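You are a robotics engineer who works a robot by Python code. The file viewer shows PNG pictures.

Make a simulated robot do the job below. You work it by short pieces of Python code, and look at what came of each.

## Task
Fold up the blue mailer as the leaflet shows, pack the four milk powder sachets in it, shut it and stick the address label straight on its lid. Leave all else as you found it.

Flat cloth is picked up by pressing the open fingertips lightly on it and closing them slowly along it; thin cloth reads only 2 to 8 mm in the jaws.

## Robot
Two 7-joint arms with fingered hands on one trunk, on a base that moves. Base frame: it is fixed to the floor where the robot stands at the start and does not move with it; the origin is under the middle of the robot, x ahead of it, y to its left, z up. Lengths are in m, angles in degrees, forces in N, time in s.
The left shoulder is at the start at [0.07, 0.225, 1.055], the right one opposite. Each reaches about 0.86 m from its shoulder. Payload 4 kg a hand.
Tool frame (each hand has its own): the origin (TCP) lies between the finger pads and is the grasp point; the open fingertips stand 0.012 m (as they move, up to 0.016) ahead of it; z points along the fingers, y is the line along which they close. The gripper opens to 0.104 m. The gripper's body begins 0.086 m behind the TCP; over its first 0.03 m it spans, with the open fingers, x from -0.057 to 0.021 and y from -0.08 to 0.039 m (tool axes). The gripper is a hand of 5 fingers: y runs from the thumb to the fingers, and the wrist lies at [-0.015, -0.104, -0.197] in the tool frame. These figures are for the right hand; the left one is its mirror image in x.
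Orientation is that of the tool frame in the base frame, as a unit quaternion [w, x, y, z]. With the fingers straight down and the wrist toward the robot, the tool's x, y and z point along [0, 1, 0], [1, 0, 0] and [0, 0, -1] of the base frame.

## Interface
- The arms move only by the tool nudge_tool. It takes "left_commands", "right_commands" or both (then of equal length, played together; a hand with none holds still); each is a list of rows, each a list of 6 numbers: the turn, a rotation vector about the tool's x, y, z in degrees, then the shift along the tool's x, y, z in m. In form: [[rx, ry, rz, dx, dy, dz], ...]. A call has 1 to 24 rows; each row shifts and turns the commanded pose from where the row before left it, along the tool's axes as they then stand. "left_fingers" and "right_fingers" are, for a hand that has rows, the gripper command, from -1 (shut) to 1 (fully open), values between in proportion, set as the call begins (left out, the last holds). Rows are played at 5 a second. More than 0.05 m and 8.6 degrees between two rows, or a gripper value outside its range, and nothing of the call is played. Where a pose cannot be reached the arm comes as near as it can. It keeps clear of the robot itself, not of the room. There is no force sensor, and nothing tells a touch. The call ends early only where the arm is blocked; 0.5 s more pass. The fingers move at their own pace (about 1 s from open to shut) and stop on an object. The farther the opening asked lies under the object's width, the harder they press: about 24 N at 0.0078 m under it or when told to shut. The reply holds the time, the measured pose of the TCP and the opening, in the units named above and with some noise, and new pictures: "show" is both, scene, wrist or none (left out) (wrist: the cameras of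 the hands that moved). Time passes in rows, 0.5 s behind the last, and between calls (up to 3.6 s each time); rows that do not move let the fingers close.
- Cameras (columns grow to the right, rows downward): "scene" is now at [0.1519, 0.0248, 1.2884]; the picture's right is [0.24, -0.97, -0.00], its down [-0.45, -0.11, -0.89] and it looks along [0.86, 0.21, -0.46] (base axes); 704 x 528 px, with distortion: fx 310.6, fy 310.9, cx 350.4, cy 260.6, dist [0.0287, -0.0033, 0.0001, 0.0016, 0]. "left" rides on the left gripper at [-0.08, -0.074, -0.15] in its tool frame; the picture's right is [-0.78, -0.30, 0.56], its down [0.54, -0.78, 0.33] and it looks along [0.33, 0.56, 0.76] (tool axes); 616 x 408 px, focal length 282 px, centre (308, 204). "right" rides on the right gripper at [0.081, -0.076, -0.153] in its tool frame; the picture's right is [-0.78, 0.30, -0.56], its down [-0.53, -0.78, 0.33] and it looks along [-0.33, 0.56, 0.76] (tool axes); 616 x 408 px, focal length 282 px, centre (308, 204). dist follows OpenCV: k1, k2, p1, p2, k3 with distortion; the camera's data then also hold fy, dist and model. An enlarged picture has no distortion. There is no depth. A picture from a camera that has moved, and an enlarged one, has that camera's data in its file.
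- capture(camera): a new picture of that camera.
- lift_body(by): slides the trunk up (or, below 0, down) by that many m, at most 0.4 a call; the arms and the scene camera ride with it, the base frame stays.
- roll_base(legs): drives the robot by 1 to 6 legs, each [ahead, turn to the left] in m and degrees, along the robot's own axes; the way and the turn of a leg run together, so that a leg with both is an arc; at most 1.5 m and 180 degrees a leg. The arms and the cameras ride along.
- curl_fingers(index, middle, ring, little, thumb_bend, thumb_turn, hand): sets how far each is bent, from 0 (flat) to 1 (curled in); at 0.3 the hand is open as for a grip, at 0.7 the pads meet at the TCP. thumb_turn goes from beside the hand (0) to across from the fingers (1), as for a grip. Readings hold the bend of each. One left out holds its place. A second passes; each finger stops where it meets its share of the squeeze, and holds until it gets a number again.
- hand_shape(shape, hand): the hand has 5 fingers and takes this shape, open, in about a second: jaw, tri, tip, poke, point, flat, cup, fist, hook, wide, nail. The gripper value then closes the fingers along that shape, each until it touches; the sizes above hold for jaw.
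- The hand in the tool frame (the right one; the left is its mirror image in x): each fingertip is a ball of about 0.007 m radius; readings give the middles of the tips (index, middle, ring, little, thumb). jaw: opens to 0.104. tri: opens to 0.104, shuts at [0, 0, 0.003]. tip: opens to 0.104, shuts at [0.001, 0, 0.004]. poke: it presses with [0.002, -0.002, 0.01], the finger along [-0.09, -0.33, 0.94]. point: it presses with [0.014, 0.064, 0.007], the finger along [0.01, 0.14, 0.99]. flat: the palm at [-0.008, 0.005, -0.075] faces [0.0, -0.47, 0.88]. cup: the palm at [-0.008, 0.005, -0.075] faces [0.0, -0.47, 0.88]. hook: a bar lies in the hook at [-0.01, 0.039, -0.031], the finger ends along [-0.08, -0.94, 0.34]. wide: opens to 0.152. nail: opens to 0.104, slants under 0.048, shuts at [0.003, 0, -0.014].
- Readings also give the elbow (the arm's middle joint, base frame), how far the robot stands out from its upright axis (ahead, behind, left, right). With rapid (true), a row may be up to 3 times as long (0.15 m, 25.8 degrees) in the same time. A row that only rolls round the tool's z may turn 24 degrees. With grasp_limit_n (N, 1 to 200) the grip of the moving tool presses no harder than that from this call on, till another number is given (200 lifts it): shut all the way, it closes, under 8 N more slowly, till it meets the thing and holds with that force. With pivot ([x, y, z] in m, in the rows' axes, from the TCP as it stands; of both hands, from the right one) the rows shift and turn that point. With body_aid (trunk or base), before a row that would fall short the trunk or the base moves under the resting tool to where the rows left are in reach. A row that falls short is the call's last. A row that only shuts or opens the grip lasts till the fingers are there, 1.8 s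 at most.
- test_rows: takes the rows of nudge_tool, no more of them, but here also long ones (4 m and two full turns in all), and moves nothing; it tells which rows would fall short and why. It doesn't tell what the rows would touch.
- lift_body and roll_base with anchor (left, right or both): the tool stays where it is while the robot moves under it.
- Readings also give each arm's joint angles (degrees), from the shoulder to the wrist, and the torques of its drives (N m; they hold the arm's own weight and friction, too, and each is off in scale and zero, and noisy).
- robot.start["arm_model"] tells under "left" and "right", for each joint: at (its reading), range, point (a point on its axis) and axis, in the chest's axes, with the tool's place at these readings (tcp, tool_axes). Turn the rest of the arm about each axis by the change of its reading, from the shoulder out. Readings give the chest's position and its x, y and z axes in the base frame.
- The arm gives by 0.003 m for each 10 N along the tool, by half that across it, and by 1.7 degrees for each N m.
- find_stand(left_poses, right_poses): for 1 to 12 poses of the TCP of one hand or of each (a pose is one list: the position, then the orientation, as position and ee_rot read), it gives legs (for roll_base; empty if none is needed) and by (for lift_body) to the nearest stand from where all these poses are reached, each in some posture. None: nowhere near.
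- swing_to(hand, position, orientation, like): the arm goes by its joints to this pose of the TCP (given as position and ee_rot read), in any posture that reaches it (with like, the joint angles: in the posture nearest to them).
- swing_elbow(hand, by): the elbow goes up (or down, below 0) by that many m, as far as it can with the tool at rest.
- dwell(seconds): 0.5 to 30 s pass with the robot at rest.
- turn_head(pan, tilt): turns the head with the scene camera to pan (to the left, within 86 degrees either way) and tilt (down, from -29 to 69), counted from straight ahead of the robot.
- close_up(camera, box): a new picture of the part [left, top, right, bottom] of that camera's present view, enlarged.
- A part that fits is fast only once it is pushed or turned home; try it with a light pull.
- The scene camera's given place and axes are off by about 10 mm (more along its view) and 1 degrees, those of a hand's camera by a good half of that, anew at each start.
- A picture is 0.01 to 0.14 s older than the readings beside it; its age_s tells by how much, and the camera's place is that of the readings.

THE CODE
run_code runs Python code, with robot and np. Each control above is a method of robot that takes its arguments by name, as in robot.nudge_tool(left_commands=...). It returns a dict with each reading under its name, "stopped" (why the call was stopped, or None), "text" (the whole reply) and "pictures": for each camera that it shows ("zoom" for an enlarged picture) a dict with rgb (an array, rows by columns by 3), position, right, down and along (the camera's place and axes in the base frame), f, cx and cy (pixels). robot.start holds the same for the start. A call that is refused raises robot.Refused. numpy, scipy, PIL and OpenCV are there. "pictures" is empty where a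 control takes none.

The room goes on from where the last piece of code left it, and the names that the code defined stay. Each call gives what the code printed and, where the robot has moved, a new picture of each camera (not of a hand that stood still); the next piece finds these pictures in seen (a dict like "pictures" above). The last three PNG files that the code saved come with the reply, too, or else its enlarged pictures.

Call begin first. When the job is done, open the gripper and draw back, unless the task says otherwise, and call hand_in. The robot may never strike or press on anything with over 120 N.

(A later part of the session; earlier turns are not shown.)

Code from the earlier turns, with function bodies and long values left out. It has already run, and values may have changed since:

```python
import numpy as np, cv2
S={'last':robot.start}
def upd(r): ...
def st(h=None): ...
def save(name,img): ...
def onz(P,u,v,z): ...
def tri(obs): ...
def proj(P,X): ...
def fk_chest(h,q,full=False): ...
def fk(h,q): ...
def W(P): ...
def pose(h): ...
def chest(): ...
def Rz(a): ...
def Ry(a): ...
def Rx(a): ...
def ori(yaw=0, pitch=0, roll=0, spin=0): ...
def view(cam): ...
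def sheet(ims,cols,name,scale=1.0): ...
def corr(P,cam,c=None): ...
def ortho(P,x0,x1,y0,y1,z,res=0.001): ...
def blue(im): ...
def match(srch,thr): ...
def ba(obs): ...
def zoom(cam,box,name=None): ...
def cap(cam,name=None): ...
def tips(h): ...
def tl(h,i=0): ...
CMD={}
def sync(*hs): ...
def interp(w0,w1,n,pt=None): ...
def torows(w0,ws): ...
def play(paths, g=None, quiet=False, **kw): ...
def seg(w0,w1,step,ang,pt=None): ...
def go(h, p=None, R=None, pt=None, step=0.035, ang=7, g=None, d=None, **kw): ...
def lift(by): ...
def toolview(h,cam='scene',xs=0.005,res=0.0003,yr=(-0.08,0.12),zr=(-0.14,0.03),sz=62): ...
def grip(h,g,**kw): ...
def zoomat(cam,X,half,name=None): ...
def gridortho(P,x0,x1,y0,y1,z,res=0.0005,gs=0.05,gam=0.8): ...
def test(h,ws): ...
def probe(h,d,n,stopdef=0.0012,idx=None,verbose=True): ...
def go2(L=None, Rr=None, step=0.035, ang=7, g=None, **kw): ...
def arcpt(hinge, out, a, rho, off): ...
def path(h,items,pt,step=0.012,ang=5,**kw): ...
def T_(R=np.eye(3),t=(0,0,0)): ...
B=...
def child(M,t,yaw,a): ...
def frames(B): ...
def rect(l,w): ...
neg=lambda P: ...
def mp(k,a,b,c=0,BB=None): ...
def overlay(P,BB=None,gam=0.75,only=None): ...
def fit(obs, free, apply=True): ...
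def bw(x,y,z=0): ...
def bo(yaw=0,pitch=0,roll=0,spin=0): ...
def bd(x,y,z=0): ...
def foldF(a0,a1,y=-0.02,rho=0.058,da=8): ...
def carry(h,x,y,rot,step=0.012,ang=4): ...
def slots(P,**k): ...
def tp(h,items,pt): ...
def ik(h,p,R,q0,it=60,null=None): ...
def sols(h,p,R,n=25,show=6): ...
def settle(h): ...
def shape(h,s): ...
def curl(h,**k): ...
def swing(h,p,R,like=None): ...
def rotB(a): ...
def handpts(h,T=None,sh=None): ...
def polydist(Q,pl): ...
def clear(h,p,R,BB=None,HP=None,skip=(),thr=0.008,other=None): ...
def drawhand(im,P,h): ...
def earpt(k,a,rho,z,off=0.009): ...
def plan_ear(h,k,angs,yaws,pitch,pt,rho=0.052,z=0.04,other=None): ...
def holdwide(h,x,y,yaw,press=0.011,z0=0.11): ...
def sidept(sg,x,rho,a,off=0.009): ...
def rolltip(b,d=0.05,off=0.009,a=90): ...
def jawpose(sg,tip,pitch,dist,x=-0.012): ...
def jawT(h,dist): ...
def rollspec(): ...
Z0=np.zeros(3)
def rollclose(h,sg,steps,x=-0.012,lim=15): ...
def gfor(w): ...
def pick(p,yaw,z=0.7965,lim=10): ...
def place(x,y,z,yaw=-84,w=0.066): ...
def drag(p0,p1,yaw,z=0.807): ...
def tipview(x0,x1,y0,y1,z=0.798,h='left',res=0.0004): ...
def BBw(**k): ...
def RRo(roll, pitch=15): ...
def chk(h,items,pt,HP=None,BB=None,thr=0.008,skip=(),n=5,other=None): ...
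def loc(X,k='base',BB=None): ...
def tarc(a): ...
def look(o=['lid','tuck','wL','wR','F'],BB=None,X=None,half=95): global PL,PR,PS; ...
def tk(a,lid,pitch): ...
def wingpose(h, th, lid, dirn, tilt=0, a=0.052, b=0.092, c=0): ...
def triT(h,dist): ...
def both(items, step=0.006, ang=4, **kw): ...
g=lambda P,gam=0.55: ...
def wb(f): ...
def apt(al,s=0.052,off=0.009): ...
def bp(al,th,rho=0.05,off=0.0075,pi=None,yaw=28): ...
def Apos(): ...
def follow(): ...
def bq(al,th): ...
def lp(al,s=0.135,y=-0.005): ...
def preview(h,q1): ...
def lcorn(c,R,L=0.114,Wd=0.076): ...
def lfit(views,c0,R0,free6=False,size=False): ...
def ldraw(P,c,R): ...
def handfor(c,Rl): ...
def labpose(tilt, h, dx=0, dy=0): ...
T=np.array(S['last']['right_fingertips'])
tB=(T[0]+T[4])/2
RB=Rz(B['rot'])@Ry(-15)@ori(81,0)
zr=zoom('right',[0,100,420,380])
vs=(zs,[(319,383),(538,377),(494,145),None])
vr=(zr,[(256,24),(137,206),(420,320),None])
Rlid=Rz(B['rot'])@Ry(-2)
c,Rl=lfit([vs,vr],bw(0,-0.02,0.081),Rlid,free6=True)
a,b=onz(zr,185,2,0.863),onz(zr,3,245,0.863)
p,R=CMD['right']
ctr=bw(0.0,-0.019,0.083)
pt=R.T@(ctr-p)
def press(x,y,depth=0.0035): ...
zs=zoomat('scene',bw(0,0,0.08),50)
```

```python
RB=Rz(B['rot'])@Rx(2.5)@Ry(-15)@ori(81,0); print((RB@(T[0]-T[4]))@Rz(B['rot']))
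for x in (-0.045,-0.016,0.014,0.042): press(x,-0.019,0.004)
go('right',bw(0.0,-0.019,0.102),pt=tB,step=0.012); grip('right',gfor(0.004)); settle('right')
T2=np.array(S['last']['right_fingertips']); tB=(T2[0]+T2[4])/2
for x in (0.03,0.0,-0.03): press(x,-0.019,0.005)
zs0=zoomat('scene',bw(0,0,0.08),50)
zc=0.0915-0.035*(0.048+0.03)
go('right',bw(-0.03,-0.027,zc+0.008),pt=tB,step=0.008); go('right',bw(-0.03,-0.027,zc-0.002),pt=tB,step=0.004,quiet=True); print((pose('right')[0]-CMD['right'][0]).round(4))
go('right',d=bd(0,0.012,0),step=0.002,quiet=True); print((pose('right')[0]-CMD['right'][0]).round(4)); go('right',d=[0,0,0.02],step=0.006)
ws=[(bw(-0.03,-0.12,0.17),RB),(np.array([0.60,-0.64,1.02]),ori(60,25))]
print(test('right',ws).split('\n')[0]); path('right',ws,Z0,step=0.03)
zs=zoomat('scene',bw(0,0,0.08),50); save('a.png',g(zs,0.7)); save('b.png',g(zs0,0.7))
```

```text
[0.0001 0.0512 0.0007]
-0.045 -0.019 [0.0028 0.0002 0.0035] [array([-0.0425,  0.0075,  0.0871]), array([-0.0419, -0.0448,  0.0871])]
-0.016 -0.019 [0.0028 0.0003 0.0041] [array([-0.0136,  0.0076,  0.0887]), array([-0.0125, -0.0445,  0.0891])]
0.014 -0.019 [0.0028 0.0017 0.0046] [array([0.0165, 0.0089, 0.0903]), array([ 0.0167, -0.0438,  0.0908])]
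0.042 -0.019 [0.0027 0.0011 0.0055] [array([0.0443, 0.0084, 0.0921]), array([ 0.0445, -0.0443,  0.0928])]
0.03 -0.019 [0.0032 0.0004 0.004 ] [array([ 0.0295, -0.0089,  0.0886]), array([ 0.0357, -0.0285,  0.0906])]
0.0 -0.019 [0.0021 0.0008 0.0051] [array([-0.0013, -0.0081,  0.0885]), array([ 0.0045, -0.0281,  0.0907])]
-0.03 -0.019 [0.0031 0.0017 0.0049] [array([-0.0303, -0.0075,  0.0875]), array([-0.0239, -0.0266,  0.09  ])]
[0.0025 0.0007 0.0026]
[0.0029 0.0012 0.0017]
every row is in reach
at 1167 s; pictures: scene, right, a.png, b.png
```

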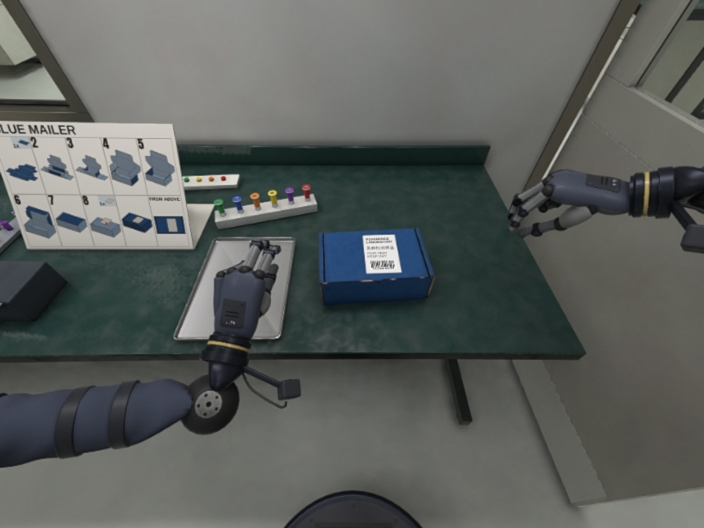

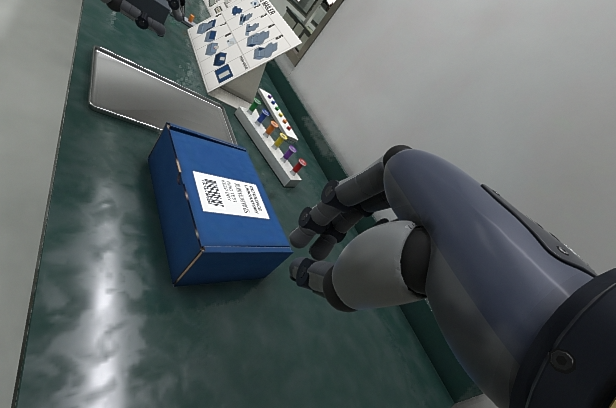

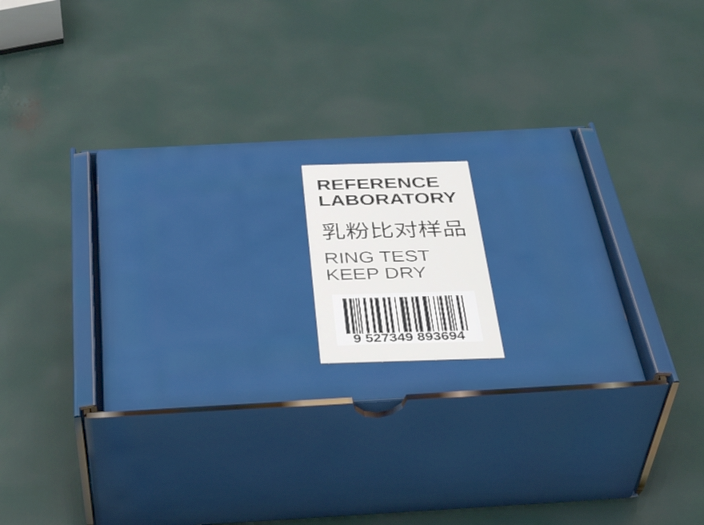

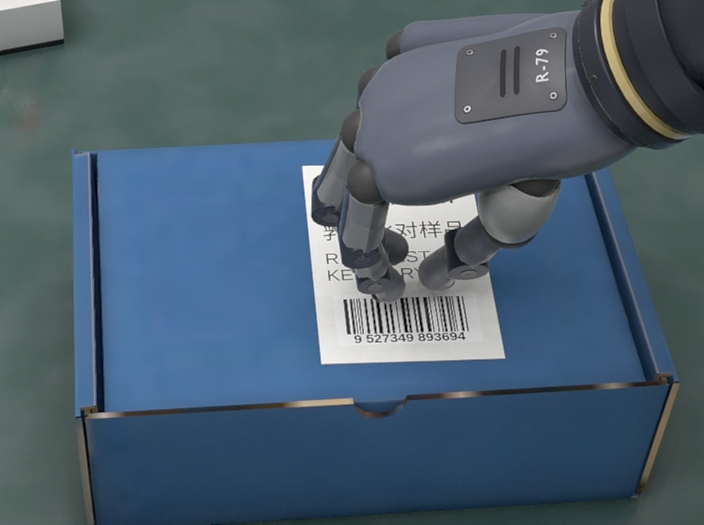

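```python
wl=[(np.array([0.48,-0.05,1.04]),ori(-10,70))]; wr=[(np.array([0.52,-0.66,1.06]),ori(40,50))]
for h,w in(('left',wl),('right',wr)):
    t=test(h,w); print(t.split('\n')[0])
    if t.startswith('every'): path(h,w,Z0,step=0.03,ang=6)
shape('left','jaw'); shape('right','jaw')
play({'left':[CMD['left']],'right':[CMD['right']]},g={'left':1,'right':1},grasp_limit_n=200)
upd(robot.dwell(seconds=15)); st()
upd(robot.turn_head(pan=15,tilt=42)); P=cap('scene')
P0=corr(W(robot.start['pictures']['scene']),'scene')
a=gridortho(P0,0.45,1.15,-0.9,0.75,0.80,res=0.0016,gs=0.1); b=gridortho(P,0.45,1.15,-0.9,0.75,0.80,res=0.0016,gs=0.1)
save('c.png',np.vstack([a,b])); save('b.png',P0['rgb'])
zs=zoomat('scene',bw(0,0,0.06),50); save('a.png',g(zs,0.7))
```

```text
every row is in reach
every row is in reach
left p [ 0.4788 -0.0504  1.0406] x [0.17 0.99 0.  ] y [ 0.34 -0.06  0.94] z [ 0.93 -0.16 -0.34] w 0.1029 q [38.1, 97.5, -90.5, 138.5, 96.3, 68.4, -37.7]
right p [ 0.5209 -0.6604  1.0617] x [-0.64  0.77 -0.  ] y [0.49 0.41 0.77] z [ 0.59  0.49 -0.64] w 0.0987 q [-36.7, 66.4, 33.9, 124.5, -42.5, 22.3, 114.7]
at 1191 s; pictures: scene, right, left, c.png, b.png, a.png
```

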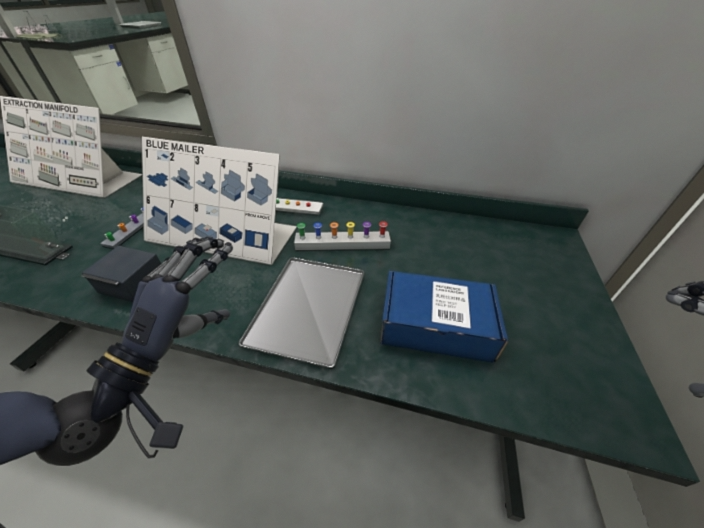

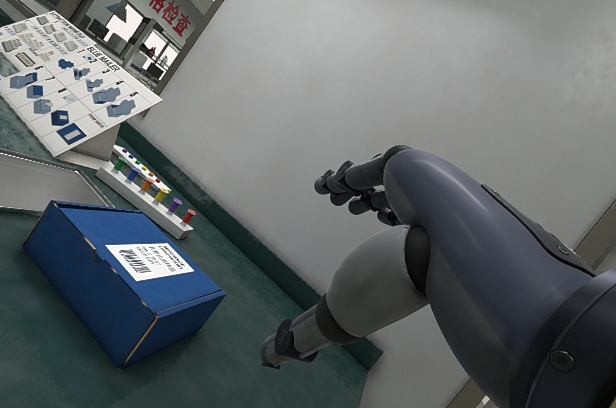

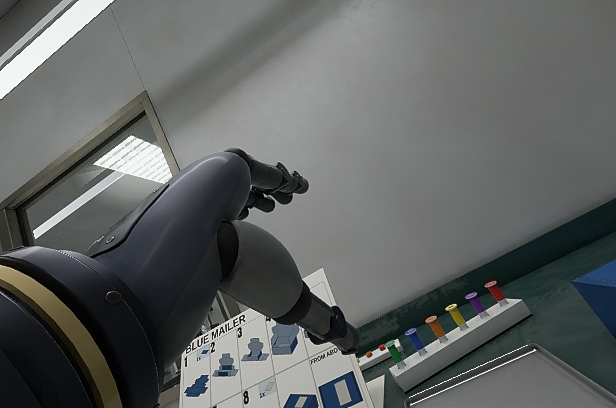

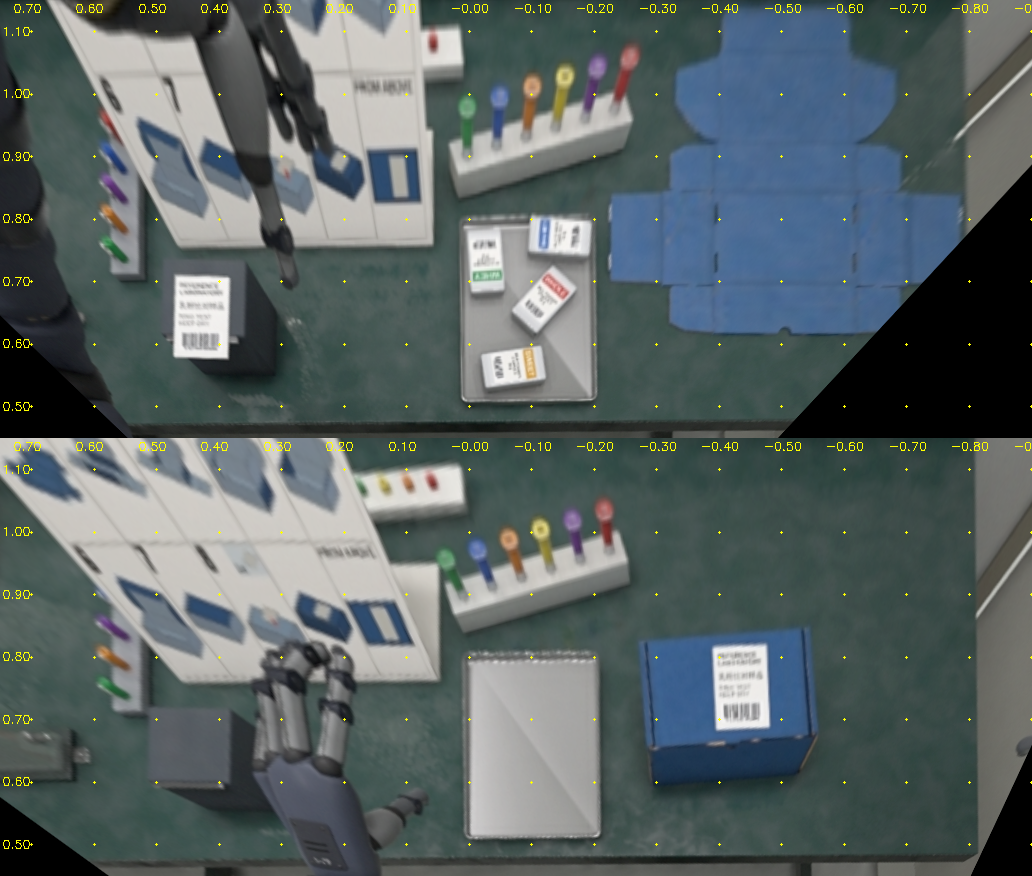

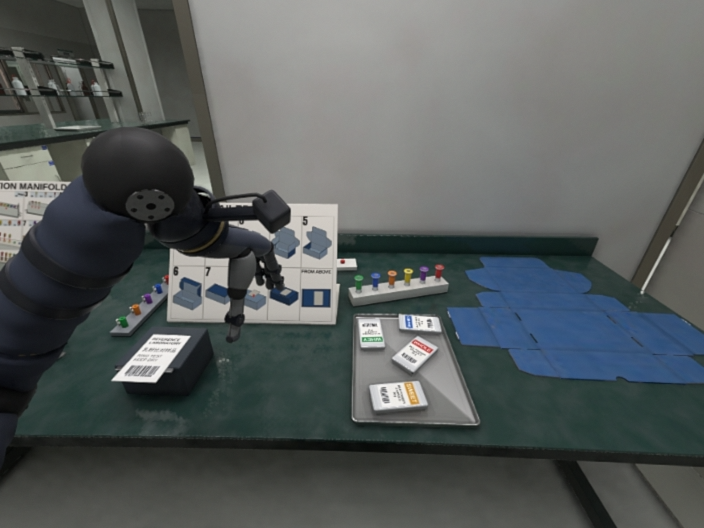

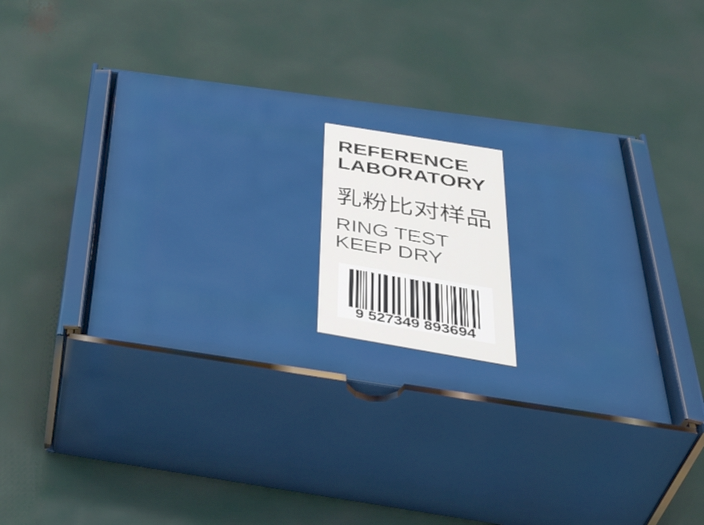

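Request:
hand_in()

```text
Handed in.
```

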